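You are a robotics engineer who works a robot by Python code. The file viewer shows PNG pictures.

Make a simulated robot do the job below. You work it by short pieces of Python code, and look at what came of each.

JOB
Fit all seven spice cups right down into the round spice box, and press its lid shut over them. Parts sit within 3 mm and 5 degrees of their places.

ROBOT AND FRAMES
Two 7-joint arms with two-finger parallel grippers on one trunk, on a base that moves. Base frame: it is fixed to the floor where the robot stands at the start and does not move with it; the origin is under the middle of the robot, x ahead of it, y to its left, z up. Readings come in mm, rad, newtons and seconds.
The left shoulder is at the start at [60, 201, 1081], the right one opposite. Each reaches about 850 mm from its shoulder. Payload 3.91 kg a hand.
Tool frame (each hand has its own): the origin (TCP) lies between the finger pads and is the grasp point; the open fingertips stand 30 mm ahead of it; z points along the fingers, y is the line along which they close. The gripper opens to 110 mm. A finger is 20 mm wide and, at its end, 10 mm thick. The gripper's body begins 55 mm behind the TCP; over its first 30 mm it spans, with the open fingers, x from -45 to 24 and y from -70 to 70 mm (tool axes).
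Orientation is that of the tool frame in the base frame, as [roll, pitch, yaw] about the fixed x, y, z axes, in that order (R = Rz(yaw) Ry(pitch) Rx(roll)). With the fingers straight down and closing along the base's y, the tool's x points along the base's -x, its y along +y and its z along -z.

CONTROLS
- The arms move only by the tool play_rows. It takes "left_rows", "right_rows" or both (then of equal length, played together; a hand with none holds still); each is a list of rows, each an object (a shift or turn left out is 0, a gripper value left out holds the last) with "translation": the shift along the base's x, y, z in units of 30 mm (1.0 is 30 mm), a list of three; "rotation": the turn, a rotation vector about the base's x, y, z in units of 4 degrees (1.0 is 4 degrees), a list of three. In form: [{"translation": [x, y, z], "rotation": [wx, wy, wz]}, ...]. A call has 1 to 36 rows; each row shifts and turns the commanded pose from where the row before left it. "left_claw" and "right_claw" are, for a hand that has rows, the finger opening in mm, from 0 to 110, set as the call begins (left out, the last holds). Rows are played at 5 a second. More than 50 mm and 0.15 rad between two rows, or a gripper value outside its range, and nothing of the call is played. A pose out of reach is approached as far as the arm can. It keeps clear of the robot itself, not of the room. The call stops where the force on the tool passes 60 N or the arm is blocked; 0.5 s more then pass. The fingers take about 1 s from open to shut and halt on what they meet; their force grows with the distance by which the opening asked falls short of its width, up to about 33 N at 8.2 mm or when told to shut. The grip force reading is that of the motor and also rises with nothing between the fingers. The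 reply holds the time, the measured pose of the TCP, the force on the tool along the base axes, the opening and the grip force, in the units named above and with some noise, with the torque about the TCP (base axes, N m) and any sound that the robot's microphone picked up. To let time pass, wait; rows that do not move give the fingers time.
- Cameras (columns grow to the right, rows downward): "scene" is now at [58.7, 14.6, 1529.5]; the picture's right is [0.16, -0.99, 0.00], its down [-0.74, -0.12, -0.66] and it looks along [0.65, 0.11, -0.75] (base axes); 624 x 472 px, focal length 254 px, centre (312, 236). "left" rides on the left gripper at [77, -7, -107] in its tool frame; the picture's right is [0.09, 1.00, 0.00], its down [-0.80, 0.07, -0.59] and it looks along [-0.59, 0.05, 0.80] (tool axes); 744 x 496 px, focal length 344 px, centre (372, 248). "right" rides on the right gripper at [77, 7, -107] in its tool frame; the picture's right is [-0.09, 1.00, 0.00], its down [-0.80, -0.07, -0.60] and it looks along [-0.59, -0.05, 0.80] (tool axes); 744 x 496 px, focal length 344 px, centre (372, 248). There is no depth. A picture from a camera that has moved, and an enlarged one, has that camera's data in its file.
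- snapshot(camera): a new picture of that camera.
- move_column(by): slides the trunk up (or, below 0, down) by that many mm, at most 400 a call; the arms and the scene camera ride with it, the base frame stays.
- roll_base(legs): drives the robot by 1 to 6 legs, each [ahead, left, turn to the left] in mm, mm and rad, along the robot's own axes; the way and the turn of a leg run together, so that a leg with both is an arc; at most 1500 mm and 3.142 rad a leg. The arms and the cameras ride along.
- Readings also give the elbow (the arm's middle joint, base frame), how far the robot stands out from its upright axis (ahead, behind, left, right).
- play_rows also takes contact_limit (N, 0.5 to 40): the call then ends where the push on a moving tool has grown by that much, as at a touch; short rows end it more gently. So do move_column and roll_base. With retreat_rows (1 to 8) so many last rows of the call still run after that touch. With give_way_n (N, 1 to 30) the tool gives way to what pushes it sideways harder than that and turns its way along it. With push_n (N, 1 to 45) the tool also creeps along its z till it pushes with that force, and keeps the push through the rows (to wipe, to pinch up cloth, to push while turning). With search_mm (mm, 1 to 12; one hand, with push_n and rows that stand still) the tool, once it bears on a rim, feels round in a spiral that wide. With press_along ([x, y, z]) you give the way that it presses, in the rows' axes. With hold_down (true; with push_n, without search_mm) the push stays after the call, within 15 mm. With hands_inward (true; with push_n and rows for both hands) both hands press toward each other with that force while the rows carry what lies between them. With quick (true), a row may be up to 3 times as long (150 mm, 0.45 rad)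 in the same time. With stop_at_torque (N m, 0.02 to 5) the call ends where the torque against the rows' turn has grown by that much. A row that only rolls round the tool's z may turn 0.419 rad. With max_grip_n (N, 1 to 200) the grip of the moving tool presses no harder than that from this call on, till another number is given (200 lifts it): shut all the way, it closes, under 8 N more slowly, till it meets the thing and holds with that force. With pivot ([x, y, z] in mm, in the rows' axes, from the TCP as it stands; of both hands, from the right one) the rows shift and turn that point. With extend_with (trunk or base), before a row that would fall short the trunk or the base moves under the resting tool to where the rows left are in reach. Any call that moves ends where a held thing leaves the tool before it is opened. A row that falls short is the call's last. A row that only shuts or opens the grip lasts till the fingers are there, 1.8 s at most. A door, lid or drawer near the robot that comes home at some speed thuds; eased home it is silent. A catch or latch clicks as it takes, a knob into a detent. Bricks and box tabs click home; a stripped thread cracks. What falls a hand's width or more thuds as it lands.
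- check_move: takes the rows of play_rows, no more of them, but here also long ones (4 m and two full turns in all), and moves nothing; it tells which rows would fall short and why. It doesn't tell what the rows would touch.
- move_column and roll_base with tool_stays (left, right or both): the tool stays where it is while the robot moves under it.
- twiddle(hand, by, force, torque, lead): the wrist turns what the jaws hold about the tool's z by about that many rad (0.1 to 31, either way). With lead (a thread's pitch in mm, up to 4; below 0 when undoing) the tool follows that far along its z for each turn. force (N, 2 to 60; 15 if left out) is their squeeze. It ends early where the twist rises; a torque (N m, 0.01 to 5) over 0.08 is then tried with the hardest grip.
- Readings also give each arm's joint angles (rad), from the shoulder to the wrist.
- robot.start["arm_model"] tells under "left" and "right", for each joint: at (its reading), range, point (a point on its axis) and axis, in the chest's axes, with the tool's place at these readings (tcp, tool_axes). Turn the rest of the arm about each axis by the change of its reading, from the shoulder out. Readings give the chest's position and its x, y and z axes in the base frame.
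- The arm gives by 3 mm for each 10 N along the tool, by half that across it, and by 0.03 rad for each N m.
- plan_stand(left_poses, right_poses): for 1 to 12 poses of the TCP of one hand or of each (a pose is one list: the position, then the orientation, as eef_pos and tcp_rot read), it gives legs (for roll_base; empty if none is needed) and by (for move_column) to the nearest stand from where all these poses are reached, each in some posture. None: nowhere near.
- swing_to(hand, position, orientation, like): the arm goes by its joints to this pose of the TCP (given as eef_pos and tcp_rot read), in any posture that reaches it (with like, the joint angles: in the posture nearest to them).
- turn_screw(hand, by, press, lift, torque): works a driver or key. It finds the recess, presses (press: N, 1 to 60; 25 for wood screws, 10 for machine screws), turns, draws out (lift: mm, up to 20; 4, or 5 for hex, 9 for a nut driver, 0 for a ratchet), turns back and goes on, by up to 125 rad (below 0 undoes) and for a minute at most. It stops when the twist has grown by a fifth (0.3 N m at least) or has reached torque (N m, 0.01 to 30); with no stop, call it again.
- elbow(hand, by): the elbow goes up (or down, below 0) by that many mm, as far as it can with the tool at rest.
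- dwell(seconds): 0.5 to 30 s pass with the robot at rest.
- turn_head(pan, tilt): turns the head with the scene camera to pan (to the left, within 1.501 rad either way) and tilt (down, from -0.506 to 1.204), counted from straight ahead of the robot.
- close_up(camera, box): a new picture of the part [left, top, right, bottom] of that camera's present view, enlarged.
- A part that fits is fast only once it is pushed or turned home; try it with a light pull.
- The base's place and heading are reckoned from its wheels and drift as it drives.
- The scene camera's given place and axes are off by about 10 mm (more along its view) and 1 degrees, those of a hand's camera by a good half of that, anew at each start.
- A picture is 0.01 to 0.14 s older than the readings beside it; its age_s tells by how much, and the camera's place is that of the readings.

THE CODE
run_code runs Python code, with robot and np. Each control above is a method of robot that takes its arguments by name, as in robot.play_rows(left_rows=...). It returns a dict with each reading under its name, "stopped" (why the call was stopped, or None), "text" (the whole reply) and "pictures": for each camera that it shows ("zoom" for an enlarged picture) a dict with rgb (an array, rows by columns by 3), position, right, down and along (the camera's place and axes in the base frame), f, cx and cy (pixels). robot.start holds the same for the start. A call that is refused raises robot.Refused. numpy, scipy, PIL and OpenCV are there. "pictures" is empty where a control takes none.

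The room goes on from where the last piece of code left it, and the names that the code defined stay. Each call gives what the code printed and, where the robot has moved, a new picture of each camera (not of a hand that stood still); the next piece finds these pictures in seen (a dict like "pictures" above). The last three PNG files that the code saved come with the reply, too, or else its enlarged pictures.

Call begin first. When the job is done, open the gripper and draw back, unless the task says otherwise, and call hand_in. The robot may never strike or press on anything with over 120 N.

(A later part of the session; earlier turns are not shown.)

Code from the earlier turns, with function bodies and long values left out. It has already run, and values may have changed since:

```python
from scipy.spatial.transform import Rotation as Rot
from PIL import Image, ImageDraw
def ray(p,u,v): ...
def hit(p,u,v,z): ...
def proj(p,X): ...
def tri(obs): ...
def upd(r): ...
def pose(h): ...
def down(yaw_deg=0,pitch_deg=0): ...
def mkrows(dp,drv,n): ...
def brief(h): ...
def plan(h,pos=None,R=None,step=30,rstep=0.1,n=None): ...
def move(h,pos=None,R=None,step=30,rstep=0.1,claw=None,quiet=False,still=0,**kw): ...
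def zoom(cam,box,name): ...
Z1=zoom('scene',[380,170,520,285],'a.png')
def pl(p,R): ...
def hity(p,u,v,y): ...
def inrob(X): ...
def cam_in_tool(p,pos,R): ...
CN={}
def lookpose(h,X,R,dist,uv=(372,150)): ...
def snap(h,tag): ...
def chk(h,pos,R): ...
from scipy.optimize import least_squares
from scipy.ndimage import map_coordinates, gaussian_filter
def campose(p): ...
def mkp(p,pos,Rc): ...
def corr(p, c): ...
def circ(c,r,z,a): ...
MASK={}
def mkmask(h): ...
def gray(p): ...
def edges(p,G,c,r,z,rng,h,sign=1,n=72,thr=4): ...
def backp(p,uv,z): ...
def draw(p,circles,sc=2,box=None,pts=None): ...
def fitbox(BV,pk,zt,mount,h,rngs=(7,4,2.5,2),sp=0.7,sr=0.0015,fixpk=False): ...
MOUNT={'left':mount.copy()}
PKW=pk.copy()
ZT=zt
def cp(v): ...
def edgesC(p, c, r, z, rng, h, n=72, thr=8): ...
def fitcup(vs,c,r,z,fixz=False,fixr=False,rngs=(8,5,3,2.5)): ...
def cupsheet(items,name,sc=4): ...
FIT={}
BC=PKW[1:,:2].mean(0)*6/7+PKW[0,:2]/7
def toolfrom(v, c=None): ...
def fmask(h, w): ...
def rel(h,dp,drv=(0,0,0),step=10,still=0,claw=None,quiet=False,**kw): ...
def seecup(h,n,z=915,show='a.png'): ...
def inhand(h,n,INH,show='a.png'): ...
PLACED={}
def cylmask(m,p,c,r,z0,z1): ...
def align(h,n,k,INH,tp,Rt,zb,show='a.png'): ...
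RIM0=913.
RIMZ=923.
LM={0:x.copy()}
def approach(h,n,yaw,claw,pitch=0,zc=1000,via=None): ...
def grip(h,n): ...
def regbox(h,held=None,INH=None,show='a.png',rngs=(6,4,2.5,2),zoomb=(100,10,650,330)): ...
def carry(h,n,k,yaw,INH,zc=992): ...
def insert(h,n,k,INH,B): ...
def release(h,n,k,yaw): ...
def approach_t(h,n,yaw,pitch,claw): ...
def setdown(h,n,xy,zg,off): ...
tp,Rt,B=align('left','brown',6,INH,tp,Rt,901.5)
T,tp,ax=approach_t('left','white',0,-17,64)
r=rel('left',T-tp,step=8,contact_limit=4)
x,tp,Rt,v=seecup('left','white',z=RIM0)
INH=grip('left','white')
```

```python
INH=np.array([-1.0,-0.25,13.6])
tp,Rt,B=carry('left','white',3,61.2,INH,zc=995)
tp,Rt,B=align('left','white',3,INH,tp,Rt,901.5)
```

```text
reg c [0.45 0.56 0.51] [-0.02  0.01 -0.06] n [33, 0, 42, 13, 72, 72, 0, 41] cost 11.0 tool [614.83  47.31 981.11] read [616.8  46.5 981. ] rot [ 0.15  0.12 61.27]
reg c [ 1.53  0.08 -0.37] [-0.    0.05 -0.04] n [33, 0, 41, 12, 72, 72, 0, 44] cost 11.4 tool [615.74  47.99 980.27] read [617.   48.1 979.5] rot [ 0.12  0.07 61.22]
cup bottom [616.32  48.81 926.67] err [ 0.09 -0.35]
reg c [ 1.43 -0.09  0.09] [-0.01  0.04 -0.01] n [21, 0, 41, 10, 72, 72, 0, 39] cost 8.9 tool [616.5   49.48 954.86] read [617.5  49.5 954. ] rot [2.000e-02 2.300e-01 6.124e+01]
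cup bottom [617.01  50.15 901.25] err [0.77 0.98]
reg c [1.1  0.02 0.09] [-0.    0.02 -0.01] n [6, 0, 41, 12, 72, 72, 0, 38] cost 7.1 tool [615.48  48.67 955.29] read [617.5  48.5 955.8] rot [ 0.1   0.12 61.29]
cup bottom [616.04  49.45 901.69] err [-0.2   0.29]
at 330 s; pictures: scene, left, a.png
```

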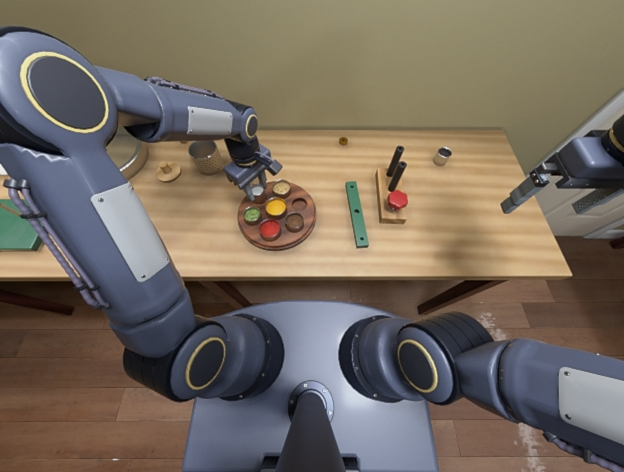

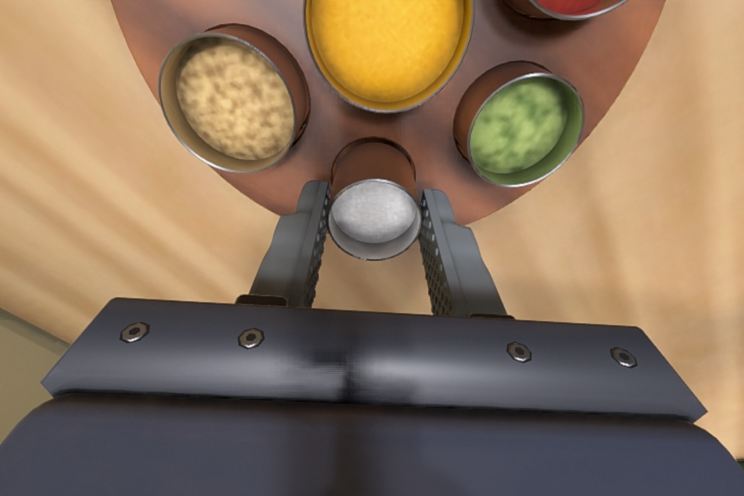

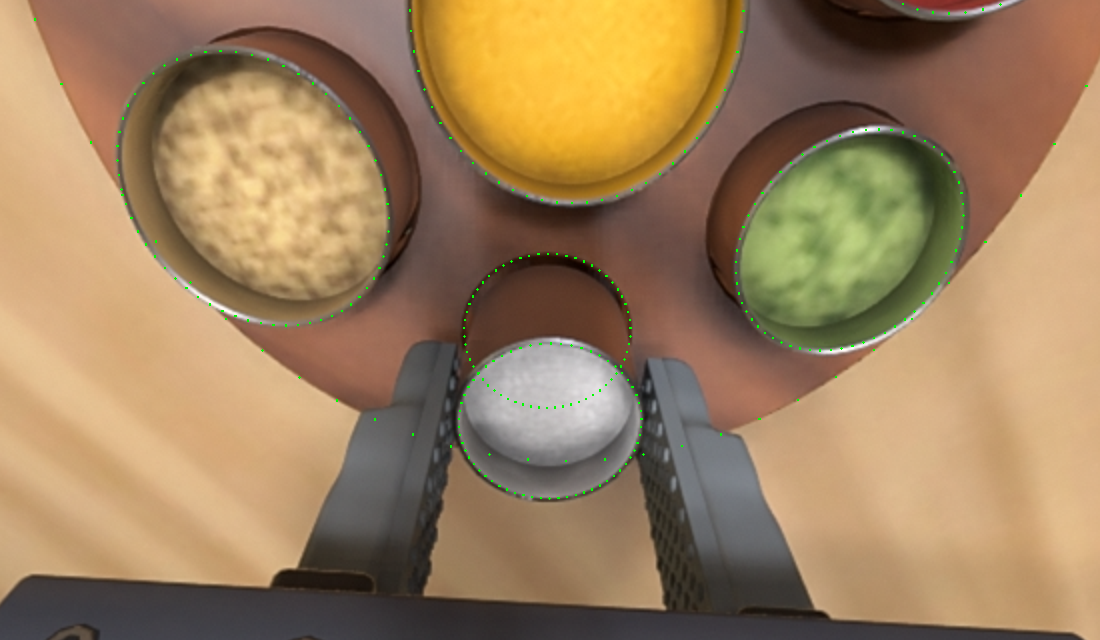

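```python
if insert('left','white',3,INH,B): release('left','white',3,61.2)
```

```text
left pos [615.1  46.6 937.1] rot_rel [ 0.1  0.  61.2] F [-0.1, -0.2, -0.6] T [-0.02, 0.02, -0.01] w 39.4 g 15.6 stop stopped in row 11 (left hand): the force on the tool changed by as much as was asked; the commanded pose now lies on the row's line, as far along as the tool got t 333.3
left pos [615.5  46.9 937. ] rot_rel [ 0.   0.2 61.2] F [-0.5, 0.2, 4.1] T [-0.05, 0.05, 0.01] w 39.4 g 15.5 stop None t 334.5
in hand now [-0.66 -0.56 13.6 ] r 19.1 [51]
bottom z 883.4 883.4
left pos [616.   47.6 935.8] rot_rel [-0.  -0.4 61.2] F [-1.3, -0.3, -0.8] T [-0.01, 0.03, 0.0] w 49.4 g 0.0 stop None t 337.0
reg c [ 1.48 -0.8  -0.46] [0.04 0.03 0.01] n [47, 72, 57, 56, 64, 17, 80] cost 29.2 tool [ 593.26    9.34 1005.92] read [ 594.3    8.4 1005.3] rot [-0.11  0.28 61.06]
rim [615.31  48.53  19.1  923.  ] vs pocket [-0.93 -0.64] [72]
at 341 s; pictures: scene, left, b.png, a.png
```

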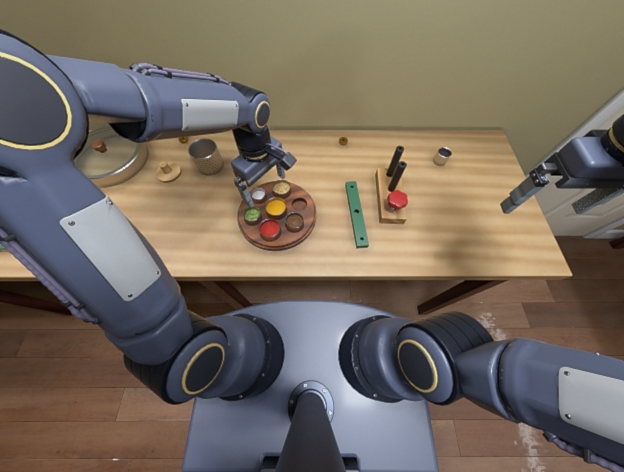

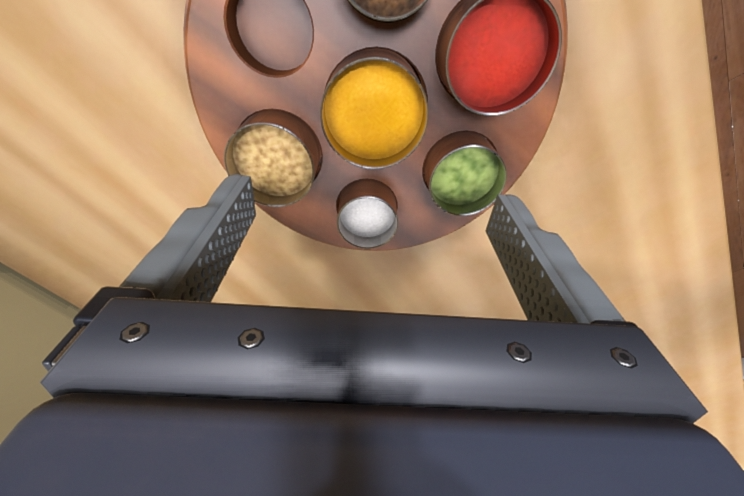

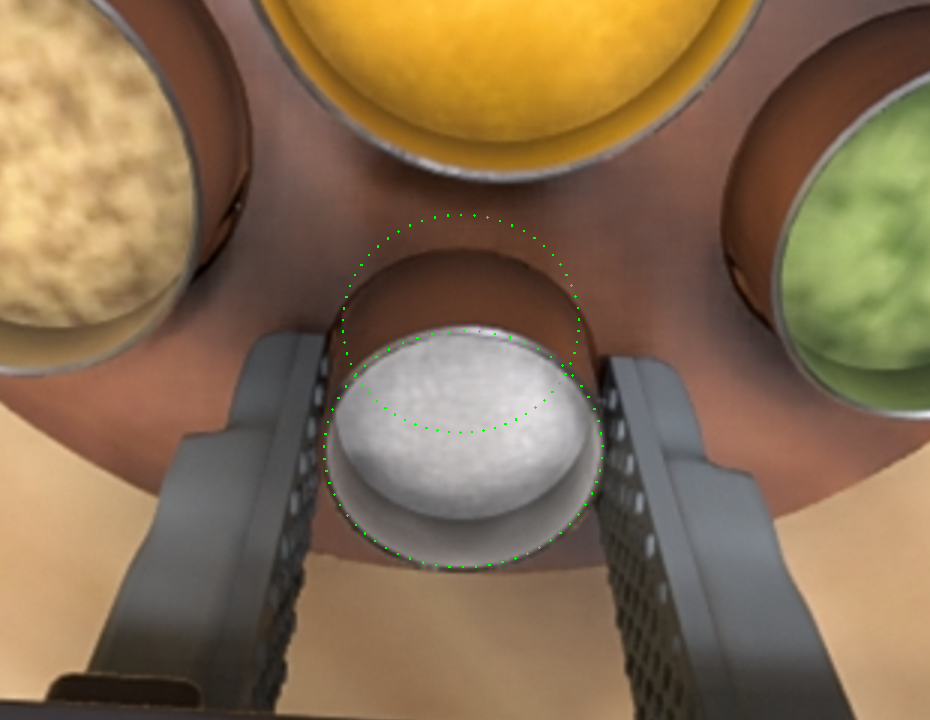

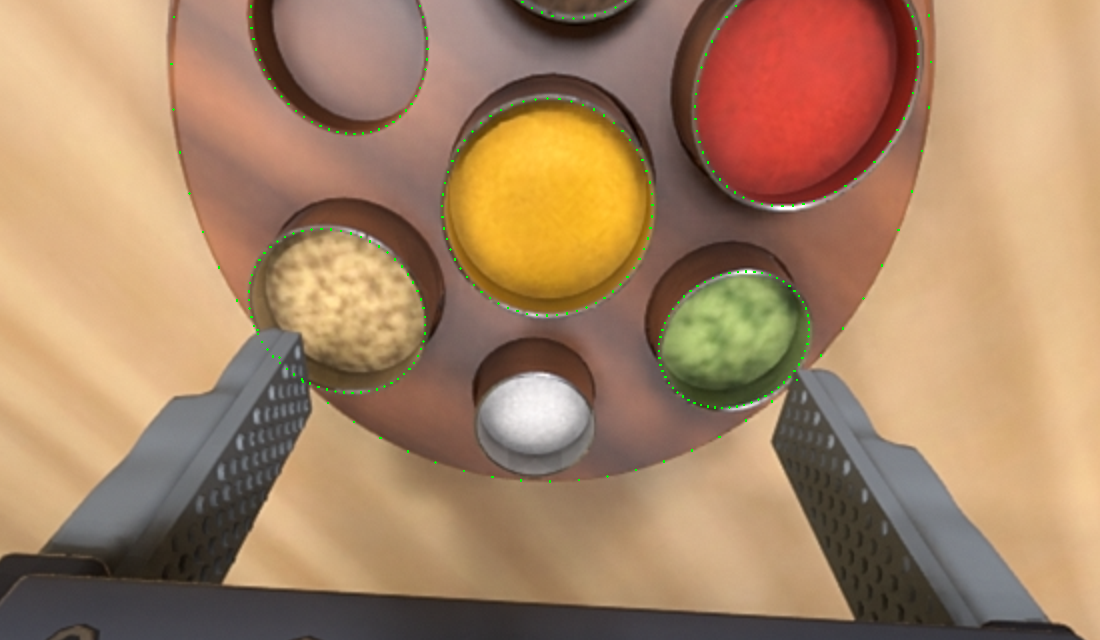

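```python
move('left',[480,330,1120],down(10),step=40,rstep=0.13)
MOUNT['right']=np.zeros(6)
move('right',[560,-150,1130],down(10),step=40)
RV=[]
for yaw,pt,d in ((10,0,260),(70,0,260),(130,0,260),(10,-20,260),(-58.8,0,260),(-110,0,260)):
    R_=down(yaw,pt); pos=lookpose('right',[583.5,-10.4,910],R_,d,(372,170))
    t=chk('right',pos,R_)
    if not t.startswith('every'): print(yaw,t[:200]); continue
    move('right',pos,R_,rstep=0.13); RV.append(snap('right','rcal'))
ims=[np.array(draw(v['p'],[(x[:2],x[2],x[3]) for x in LM.values()]+[(BC,107,ZT)],1))[:330] for v in RV]
while len(ims)%2: ims.append(ims[0]*0)
Image.fromarray(np.vstack([np.hstack(ims[i:i+2]) for i in range(0,len(ims),2)])).save('a.png')
```

```text
left pos [ 481.7  331.  1118.4] rot_rel [-0.  -0.   9.9] F [0.2, 0.1, 0.4] T [0.01, 0.0, 0.0] w 104.9 g 0.0 stop None t 343.2
right pos [ 560.6 -148.2 1130.2] rot_rel [ 0.   0.1 10.1] F [0.3, 0.8, -0.8] T [0.0, 0.01, -0.04] w 110.0 g 0.0 stop None t 346.3
right pos [ 555.3  -12.  1041.8] rot_rel [-0.2 -0.3  9.5] F [0.3, 0.3, 0.3] T [0.0, 0.01, -0.04] w 110.0 g 0.1 stop None t 347.9
right pos [ 571.   -35.2 1041.7] rot_rel [-0.1  0.1 70.5] F [0.1, -0.5, 0.6] T [0.04, 0.01, 0.02] w 110.0 g 0.1 stop None t 350.6
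right pos [ 597.2  -33.5 1043.1] rot_rel [ -0.2   0.4 129.9] F [0.6, 0.8, 0.9] T [-0.02, 0.02, 0.01] w 110.0 g 0.1 stop None t 353.1
right pos [ 513.7  -19.3 1026.8] rot_rel [  1.7 -20.2   9.8] F [-0.2, 0.7, 0.0] T [-0.02, -0.04, -0.01] w 110.0 g 0.0 stop None t 357.4
right pos [ 572.6   14.3 1042.9] rot_rel [ -0.1  -0.1 -58.7] F [0.3, 0.9, 0.7] T [0.0, -0.04, -0.04] w 110.0 g 0.0 stop None t 360.2
right pos [ 596.9   13.9 1043.2] rot_rel [-1.000e-01 -1.000e-01 -1.102e+02] F [0.6, -0.8, -0.3] T [-0.02, 0.0, 0.0] w 110.0 g 0.1 stop None t 362.6
at 363 s; pictures: scene, right, left, a.png
```

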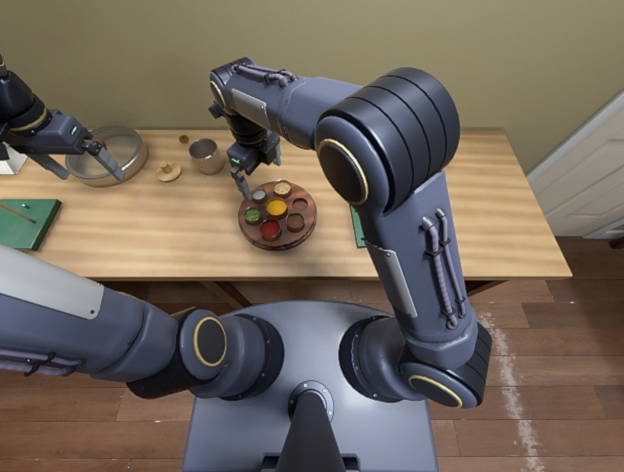

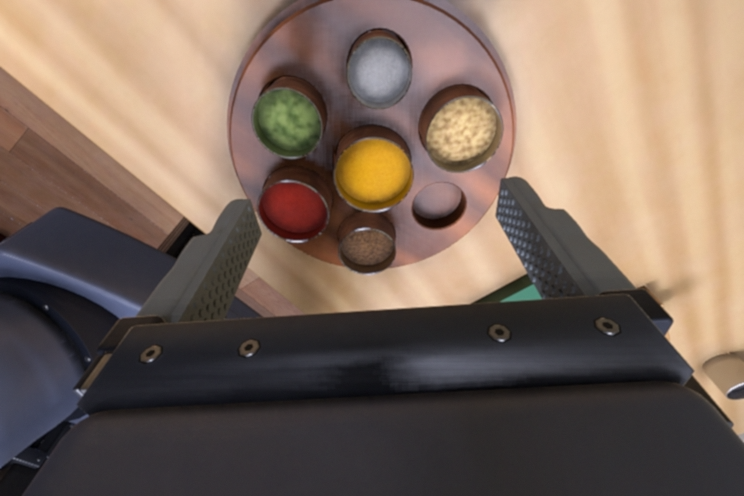

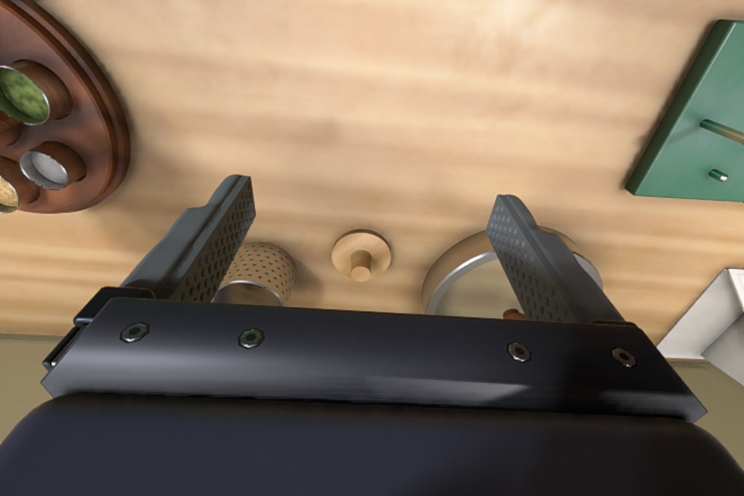

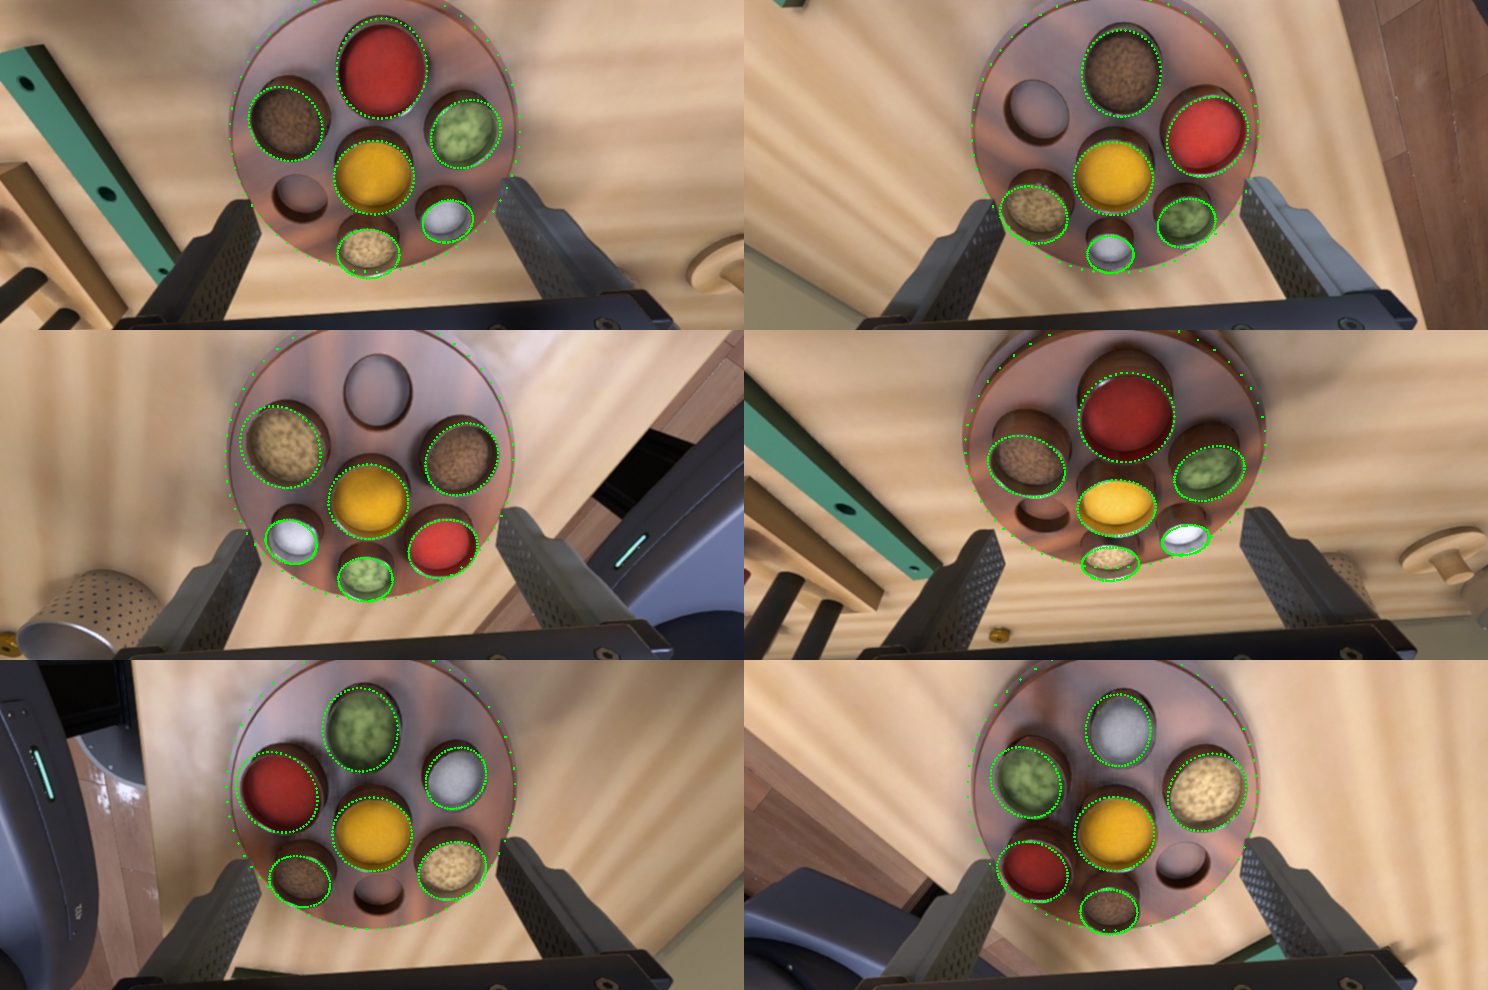

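```python
ts=[];rs=[]
for v in RV:
    t,Rc=cam_in_tool(v['p'],v['pos'],v['R']); ts.append(t); rs.append(Rot.from_matrix(Rc))
CN['right']=(np.mean(ts,0),Rot.concatenate(rs).mean()); print(CN['right'][0])
m=np.zeros(6); cs=np.zeros((len(RV),6)); sh=np.zeros(3)
for v in RV: v['I']=gaussian_filter(v['p']['rgb'].astype(float),(0.6,0.6,0)); v['G']=gray(v['p'])
for rng in (6,4,2.5,2.5):
    CC=[]
    for v,c in zip(RV,cs):
        q=corr(v['p'],m+c); q['position']=q['position']+sh; q['_I']=v['I']; mk=MASK['right']
        for k in PLACED: mk=cylmask(mk,q,PKW[k],PKW[k][2]+.5,ZT,RIMZ+1)
        MASK['tmp']=mk
        C=[(PKW[5][:2],PKW[5][2],ZT,edges(q,v['G'],PKW[5][:2],PKW[5][2],ZT,rng,'tmp'),.3)]
        C+=[(x[:2],x[2],x[3],edgesC(q,x[:2],x[2],x[3],rng,'right'),.5) for x in LM.values()]
        e=edgesC(q,BC,107,ZT,rng,mk,n=180); P_=backp(q,e,ZT); nrm=(P_[:,:2]-BC)/107; d=P_-q['position']
        C.append((BC,107,ZT,e[(d[:,:2]*nrm).sum(1)>0.15*np.abs(d[:,2])],.6)); CC.append(C)
    def res(y):
        out=[y[:3]/4,y[3:6]/.01,y[6:9]/1.]
        for i,(v,C) in enumerate(zip(RV,CC)):
            c=y[9+6*i:15+6*i]; q=corr(v['p'],y[:6]+c); q['position']=q['position']+y[6:9]; out+=[c[:3]/.8,c[3:]/.0015]
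            for cc,r,z,e,sg in C:
                if len(e):
                    d=(np.linalg.norm(backp(q,e,z)[:,:2]-cc,axis=1)-r)/sg; out.append(np.sign(d)*np.sqrt(2*np.log1p(d*d/2))*0.5)
        return np.concatenate(out)
    s=least_squares(res,np.r_[m,sh,cs.ravel()],x_scale=[1,1,1,.003,.003,.003,1,1,1]+[1,1,1,.003,.003,.003]*len(RV),max_nfev=15)
    m=s.x[:6];sh=s.x[6:9];cs=s.x[9:].reshape(-1,6)
print(np.round(m[:3],2),np.degrees(m[3:]),sh,np.round(cs[:,:3],1))
MOUNT['right']=m
move('right',[600,-100,1120],down(10),step=40,rstep=0.13)
move('right',[740,-490,1100],down(10),step=40)
FIT['black']=np.array([880,-487,20.8,913.])
for z in(1000,925): print(chk('right',[880,-487,z],down(0))[:200])
```

```text
[  77.28186729    6.23765092 -106.06813642]
[-3.4   1.52 -3.7 ] [ 0.09438762  0.53497424 -0.08723342] [-0.623302    0.78000872  0.21581945] [[ 0.8  0.2 -0.9]
 [ 0.   0.7  0.6]
 [-0.1 -0.7 -0.7]
 [ 0.1  0.1 -0.2]
 [-0.4 -0.1  0.5]
 [-0.5 -0.   0.5]]
right pos [ 599.2 -101.  1119.9] rot_rel [ 0.   0.1 10.1] F [0.1, 0.1, -0.9] T [-0.05, -0.01, -0.01] w 110.0 g 0.0 stop None t 366.9
right pos [ 739.5 -489.2 1099.9] rot_rel [0.1 0.1 9.9] F [0.1, -0.4, -0.2] T [0.0, 0.0, 0.0] w 110.0 g 0.0 stop None t 370.0
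every row is in reach
every row is in reach
at 370 s; pictures: scene, right
```

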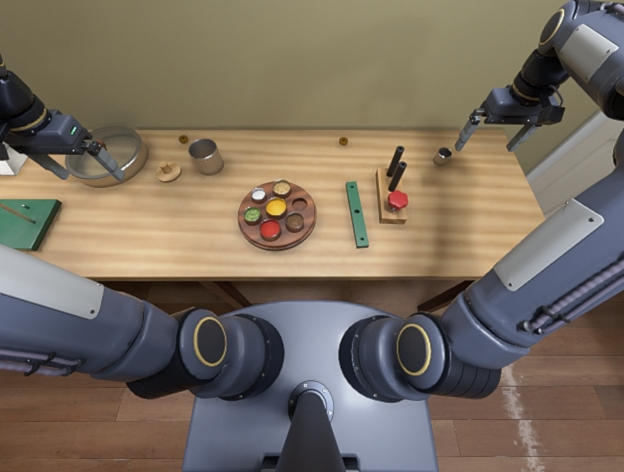

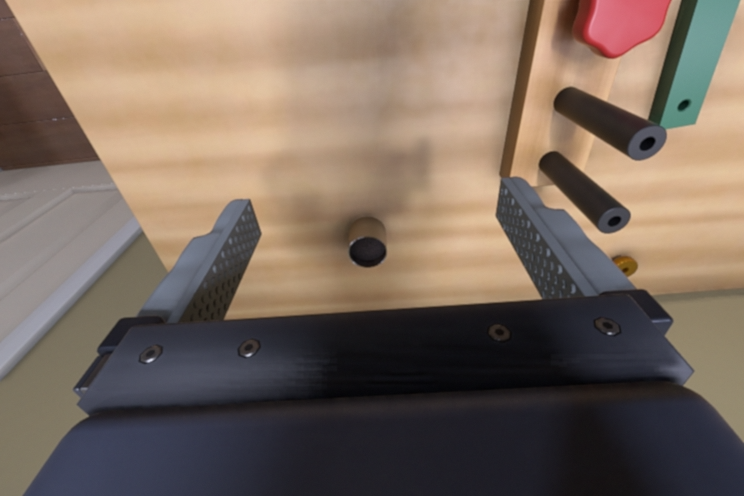

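```python
q=corr(seen['right'],MOUNT['right'])
X=hit(q,368,251,913); print(X); FIT['black'][:2]=X[:2]
print('post',tri([(q,647,143),(Z1,339,135)]),tri([(q,615,219),(Z1,316,89)]))
approach('right','black',0,68,zc=1010)
INH=grip('right','black')
```

```text
[ 885.27546956 -481.09587717  913.        ]
post (array([ 717.81079009, -327.81516856, 1005.9247272 ]), [array([-1.7, -3.8]), array([-1.3, -3.1])]) (array([ 770.14067166, -320.73016506, 1007.07009649]), [array([-1.4, -3.3]), array([-0.7, -3. ])])
black fit [ 887.23 -482.25   20.01  913.  ] [72] tool(cam) [ 885.7 -483.1  956.3] tool(read) [ 885.5 -481.7  957. ] rot [-0.04 -0.22 -0.1 ]
right pos [ 887.8 -480.6  927. ] rot_rel [ 0.  -0.3 -0.1] F [0.5, 0.9, -0.1] T [-0.02, 0.01, -0.04] w 68.4 g 0.1 stop None t 375.4
black fit [ 886.11 -482.6    20.27  913.  ] [72] tool(cam) [ 886.2 -482.5  927.1] tool(read) [ 887.8 -480.6  927. ] rot [-0.02 -0.23 -0.04]
off [-0.11 -0.12]
right pos [ 889.7 -480.7  927.6] rot_rel [-0.1  0.1 -0.1] F [0.2, 0.0, 0.0] T [-0.02, 0.01, 0.02] w 42.2 g 16.1 stop None t 378.5
black fit [ 886.78 -482.64   20.13  913.  ] [49] tool(cam) [ 888.1 -481.9  925.6] tool(read) [ 889.7 -480.7  927.6] rot [-0.19 -0.   -0.12]
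in hand [ 0.68725128 -0.75304203 13.61450612] width 42.2
right pos [ 887.7 -482.2  992.7] rot_rel [-0.1  0.  -0.1] F [-0.4, 1.0, 0.1] T [0.02, 0.02, 0.03] w 42.2 g 15.5 stop None t 381.4
in hand now [ 0.9  -0.55 13.61] r 20.37 [51]
at 382 s; pictures: scene, right, a.png, b.png
```

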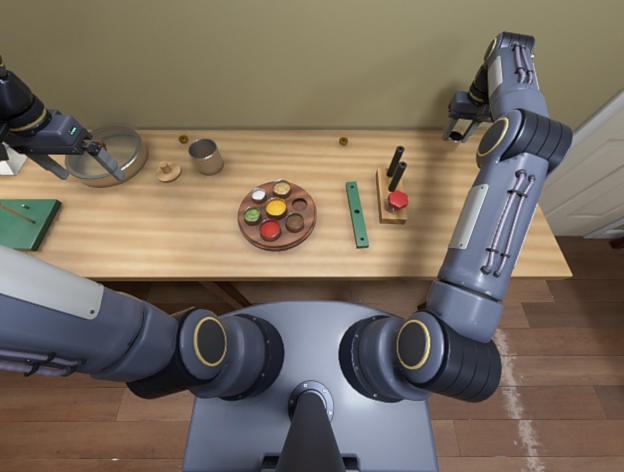

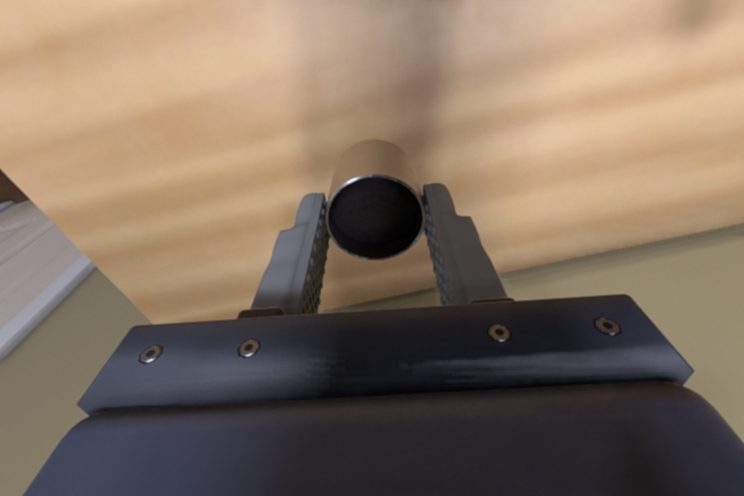

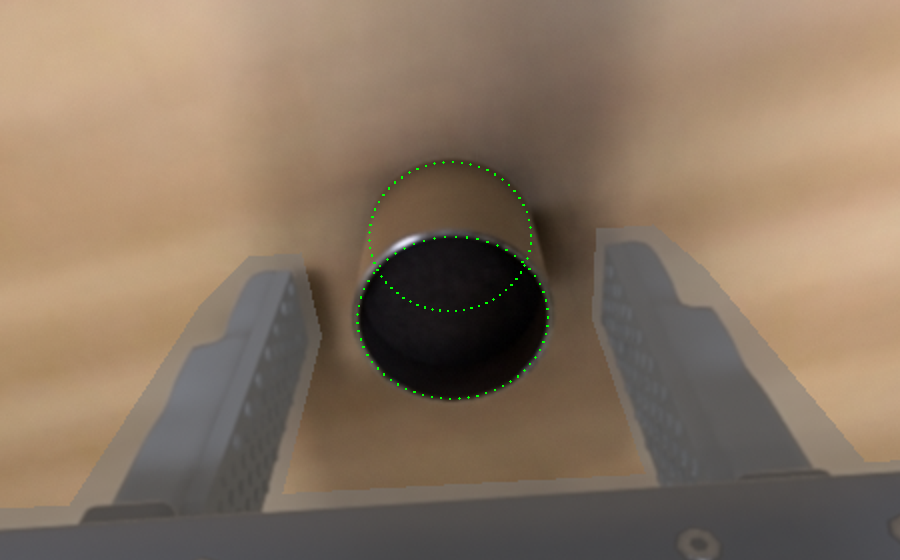

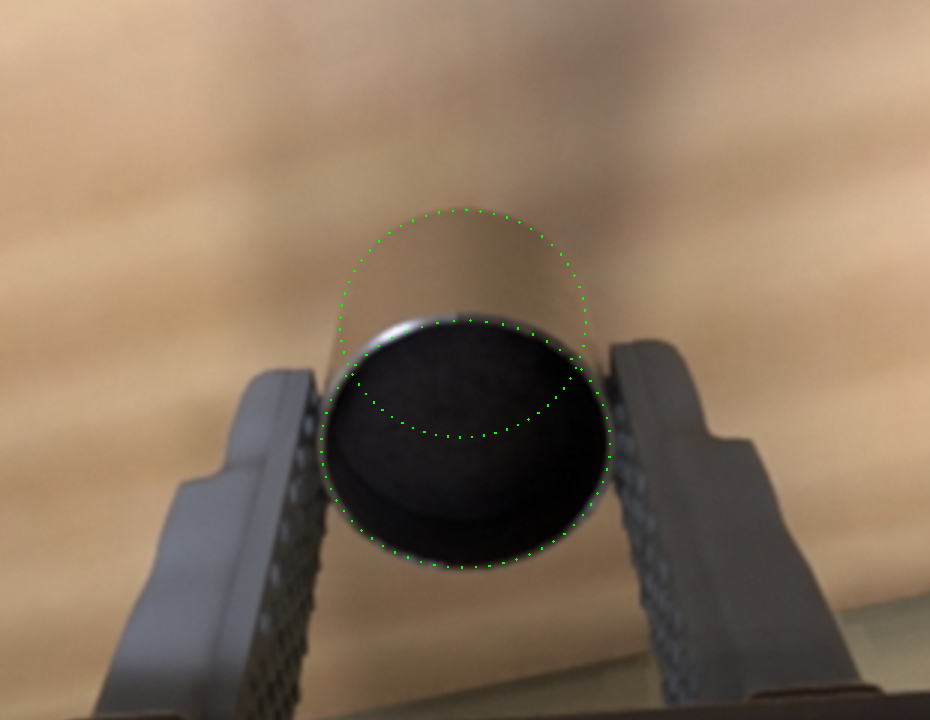

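```python
r=move('right',[720,-490,1110],down(0),step=20); assert not r['stopped']
r=move('right',[618,-75,1110],down(-58.8),step=20,rstep=0.08); assert not r['stopped']
tp,Rt,B=carry('right','black',5,-58.8,INH,zc=1000)
tp,Rt,B=align('right','black',5,INH,tp,Rt,901.5)
```

```text
right pos [ 719.8 -488.9 1108.5] rot_rel [ 0.3 -0.1 -0. ] F [0.3, 0.4, -0.5] T [0.0, 0.01, -0.01] w 42.2 g 15.9 stop None t 384.5
right pos [ 619.8  -76.9 1111.8] rot_rel [ -0.2   0.2 -58.5] F [-0.5, 0.0, -0.6] T [0.01, -0.03, 0.02] w 42.2 g 15.4 stop None t 390.0
reg c [-0.4  -0.25 -0.47] [ 0.03 -0.07  0.01] n [29, 44, 15, 72, 0, 72, 0, 38] cost 16.4 tool [620.5  -67.25 980.95] read [619.7 -68.6 981.8] rot [-1.000e-02 -2.000e-01 -5.897e+01]
reg c [ 0.68 -0.98 -1.14] [ 0.04 -0.03  0.03] n [29, 43, 14, 72, 0, 72, 0, 44] cost 17.5 tool [619.48 -68.76 981.08] read [619.3 -69.8 979.7] rot [  0.16  -0.15 -58.93]
cup bottom [618.73 -68.21 927.46] err [0.17 0.15]
reg c [ 0.32 -0.23 -1.05] [ 0.01 -0.04  0.05] n [0, 44, 16, 72, 0, 72, 0, 36] cost 10.8 tool [619.64 -67.69 955.2 ] read [619.3 -68.9 955.2] rot [ -0.    -0.18 -58.93]
cup bottom [618.84 -67.29 901.58] err [0.28 1.08]
reg c [ 0.88 -1.12 -0.46] [ 0.04 -0.02  0.04] n [11, 43, 14, 71, 0, 72, 0, 36] cost 12.2 tool [619.77 -69.07 955.5 ] read [620.2 -70.6 955.6] rot [-3.000e-02 -1.600e-01 -5.897e+01]
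cup bottom [618.94 -68.68 901.88] err [ 0.38 -0.31]
at 397 s; pictures: scene, right, a.png
```

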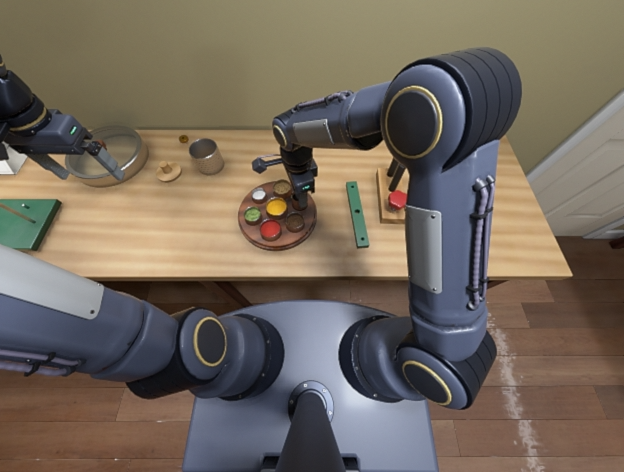

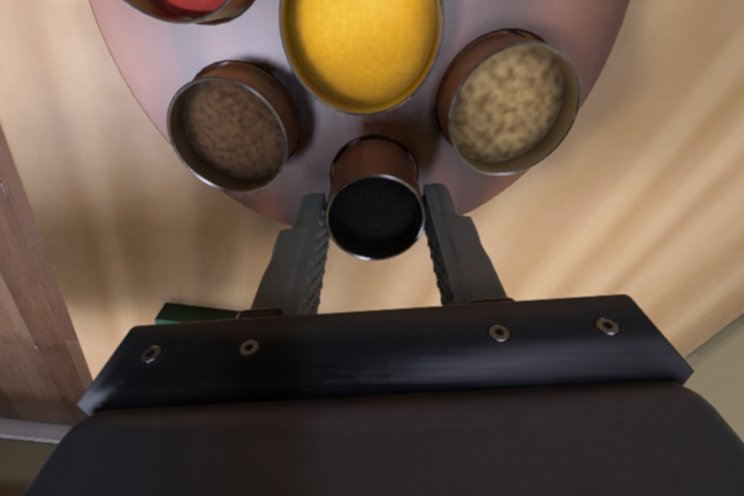

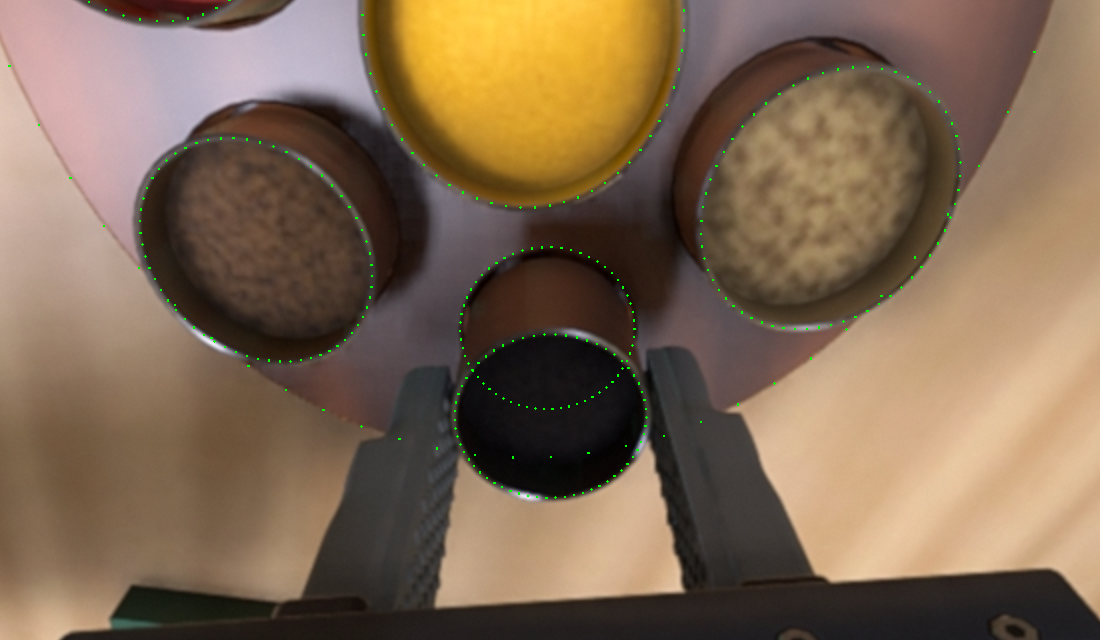

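```python
if insert('right','black',5,INH,B): release('right','black',5,-58.8)
```

```text
right pos [620.2 -70.  936.9] rot_rel [  0.   -0.2 -58.9] F [-0.6, 0.3, 0.1] T [0.0, -0.03, -0.01] w 42.2 g 15.7 stop stopped in row 11 (right hand): the force on the tool changed by as much as was asked; the commanded pose now lies on the row's line, as far along as the tool got t 400.9
right pos [620.2 -70.  936.8] rot_rel [  0.   -0.1 -58.9] F [0.1, -0.2, 4.1] T [-0.02, 0.05, 0.03] w 42.2 g 16.3 stop None t 402.0
in hand now [ 0.85 -0.15 13.62] r 20.27 [52]
bottom z 883.2 882.7
right pos [619.5 -70.4 936.8] rot_rel [ -0.1  -0.1 -58.9] F [0.1, 0.6, -0.3] T [0.01, 0.02, 0.02] w 51.3 g 0.0 stop None t 404.4
reg c [-0.08 -1.85 -0.63] [0.03 0.01 0.01] n [72, 60, 59, 20, 56, 54, 84] cost 26.5 tool [ 596.78  -29.76 1005.57] read [ 597.5  -29.5 1006.4] rot [  0.07   0.18 -58.71]
rim [617.95 -67.79  20.35 923.  ] vs pocket [-0.61  0.58] [71]
at 408 s; pictures: scene, right, b.png, a.png
```

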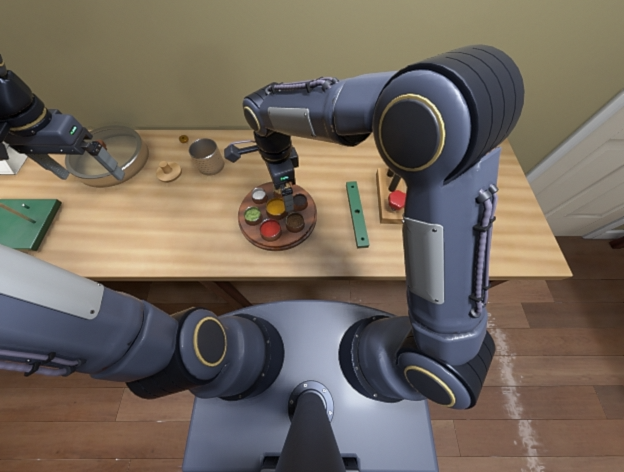

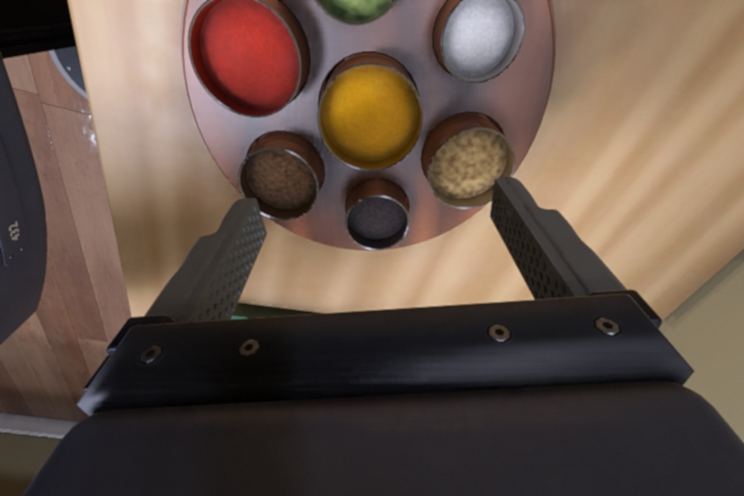

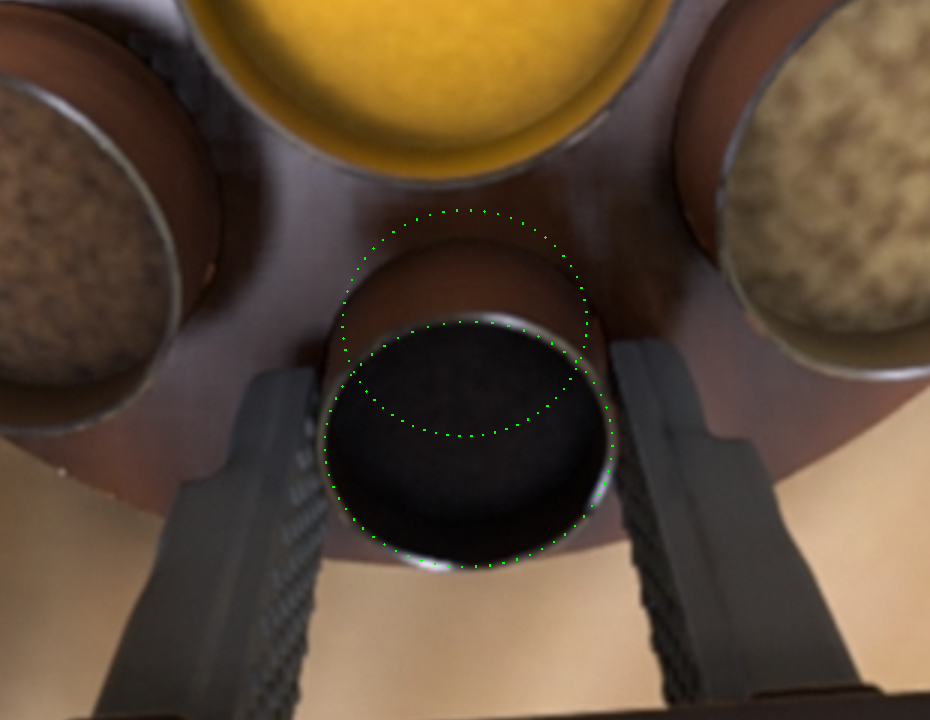

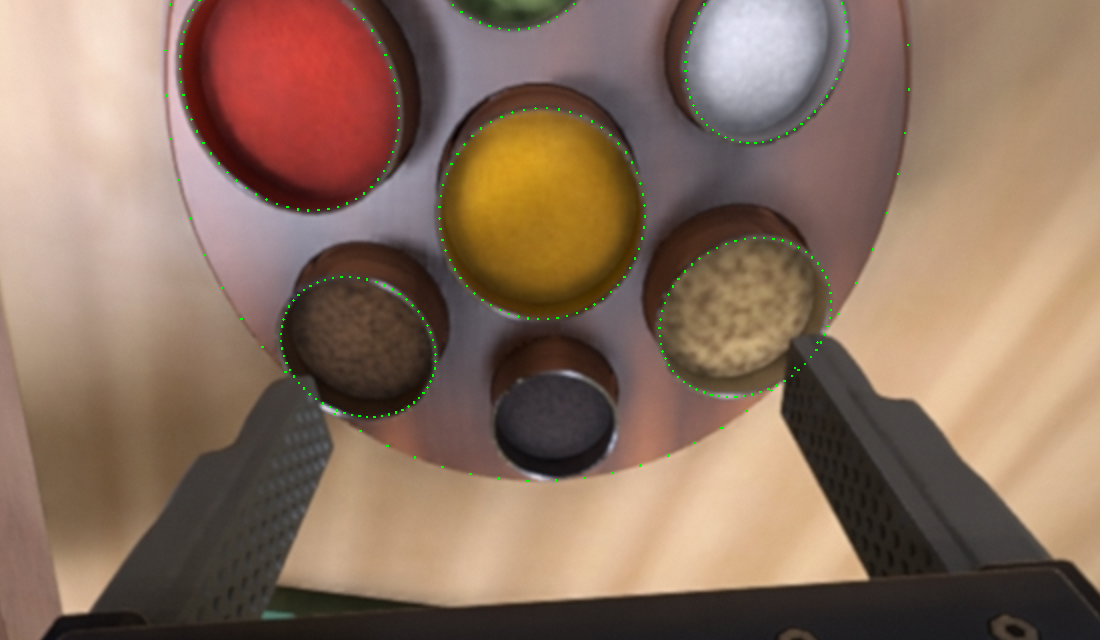

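```python
move('right',[560,-120,1040],down(40),step=30,rstep=0.13,quiet=True)
R_=down(70,-35); pos=lookpose('right',[560,-70,895],R_,270,(372,130)); print(pos,chk('right',pos,R_))
```

```text
[ 528.23508366 -154.25233097 1016.67983601] every row is in reach
at 411 s; pictures: scene, right
```

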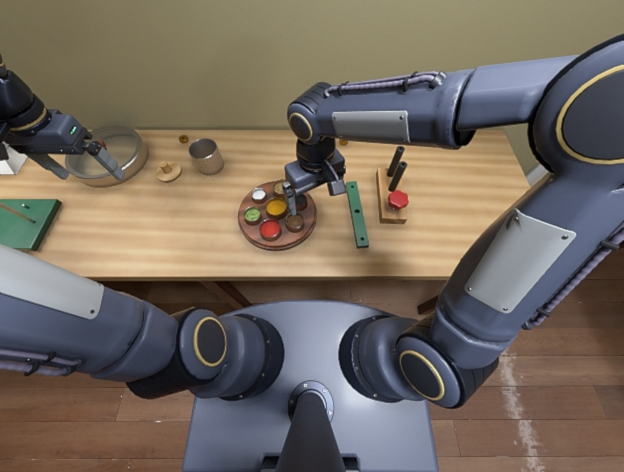

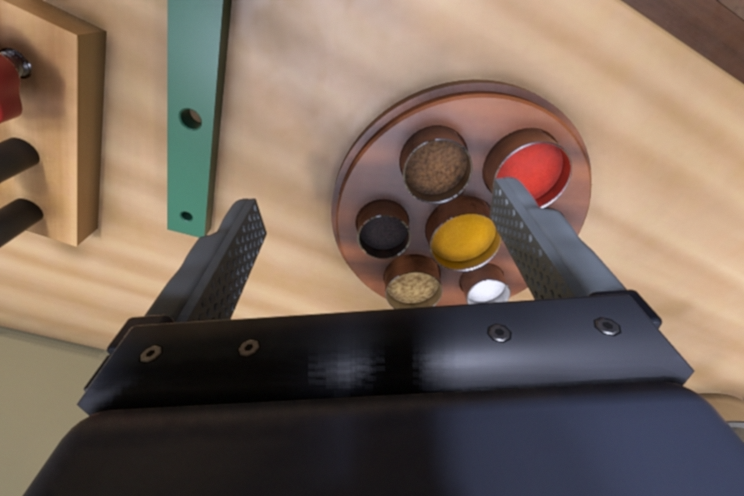

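```python
R_=down(80,-35); pos=lookpose('right',[570,-90,895],R_,260,(372,130)); print(pos)
move('right',pos,R_,step=20,claw=110)
tp,Rt,v=regbox('right',show='b.png')
q=cp(v)
z=robot.close_up(camera='right',box=[220,40,520,240])['pictures']['zoom']
zq=corr(z,MOUNT['right']+v['c'])
draw(zq,[],2).save('a.png'); ZS=zq
```

```text
[ 554.99060566 -170.72297703 1010.59692087]
right pos [ 558.1 -171.2 1010.2] rot_rel [ 24.5 -29.   77.3] F [-0.1, 0.6, -0.8] T [0.06, 0.01, 0.02] w 109.7 g 0.1 stop None t 413.5
reg c [1.64 1.05 1.73] [-0.14  0.06  0.08] n [72, 72, 71, 72, 71, 72, 72, 26] cost 117.9 tool [ 556.23 -170.7  1010.33] read [ 558.1 -171.2 1010.2] rot [ 24.52 -28.94  77.15]
at 414 s; pictures: scene, right, b.png, a.png
```

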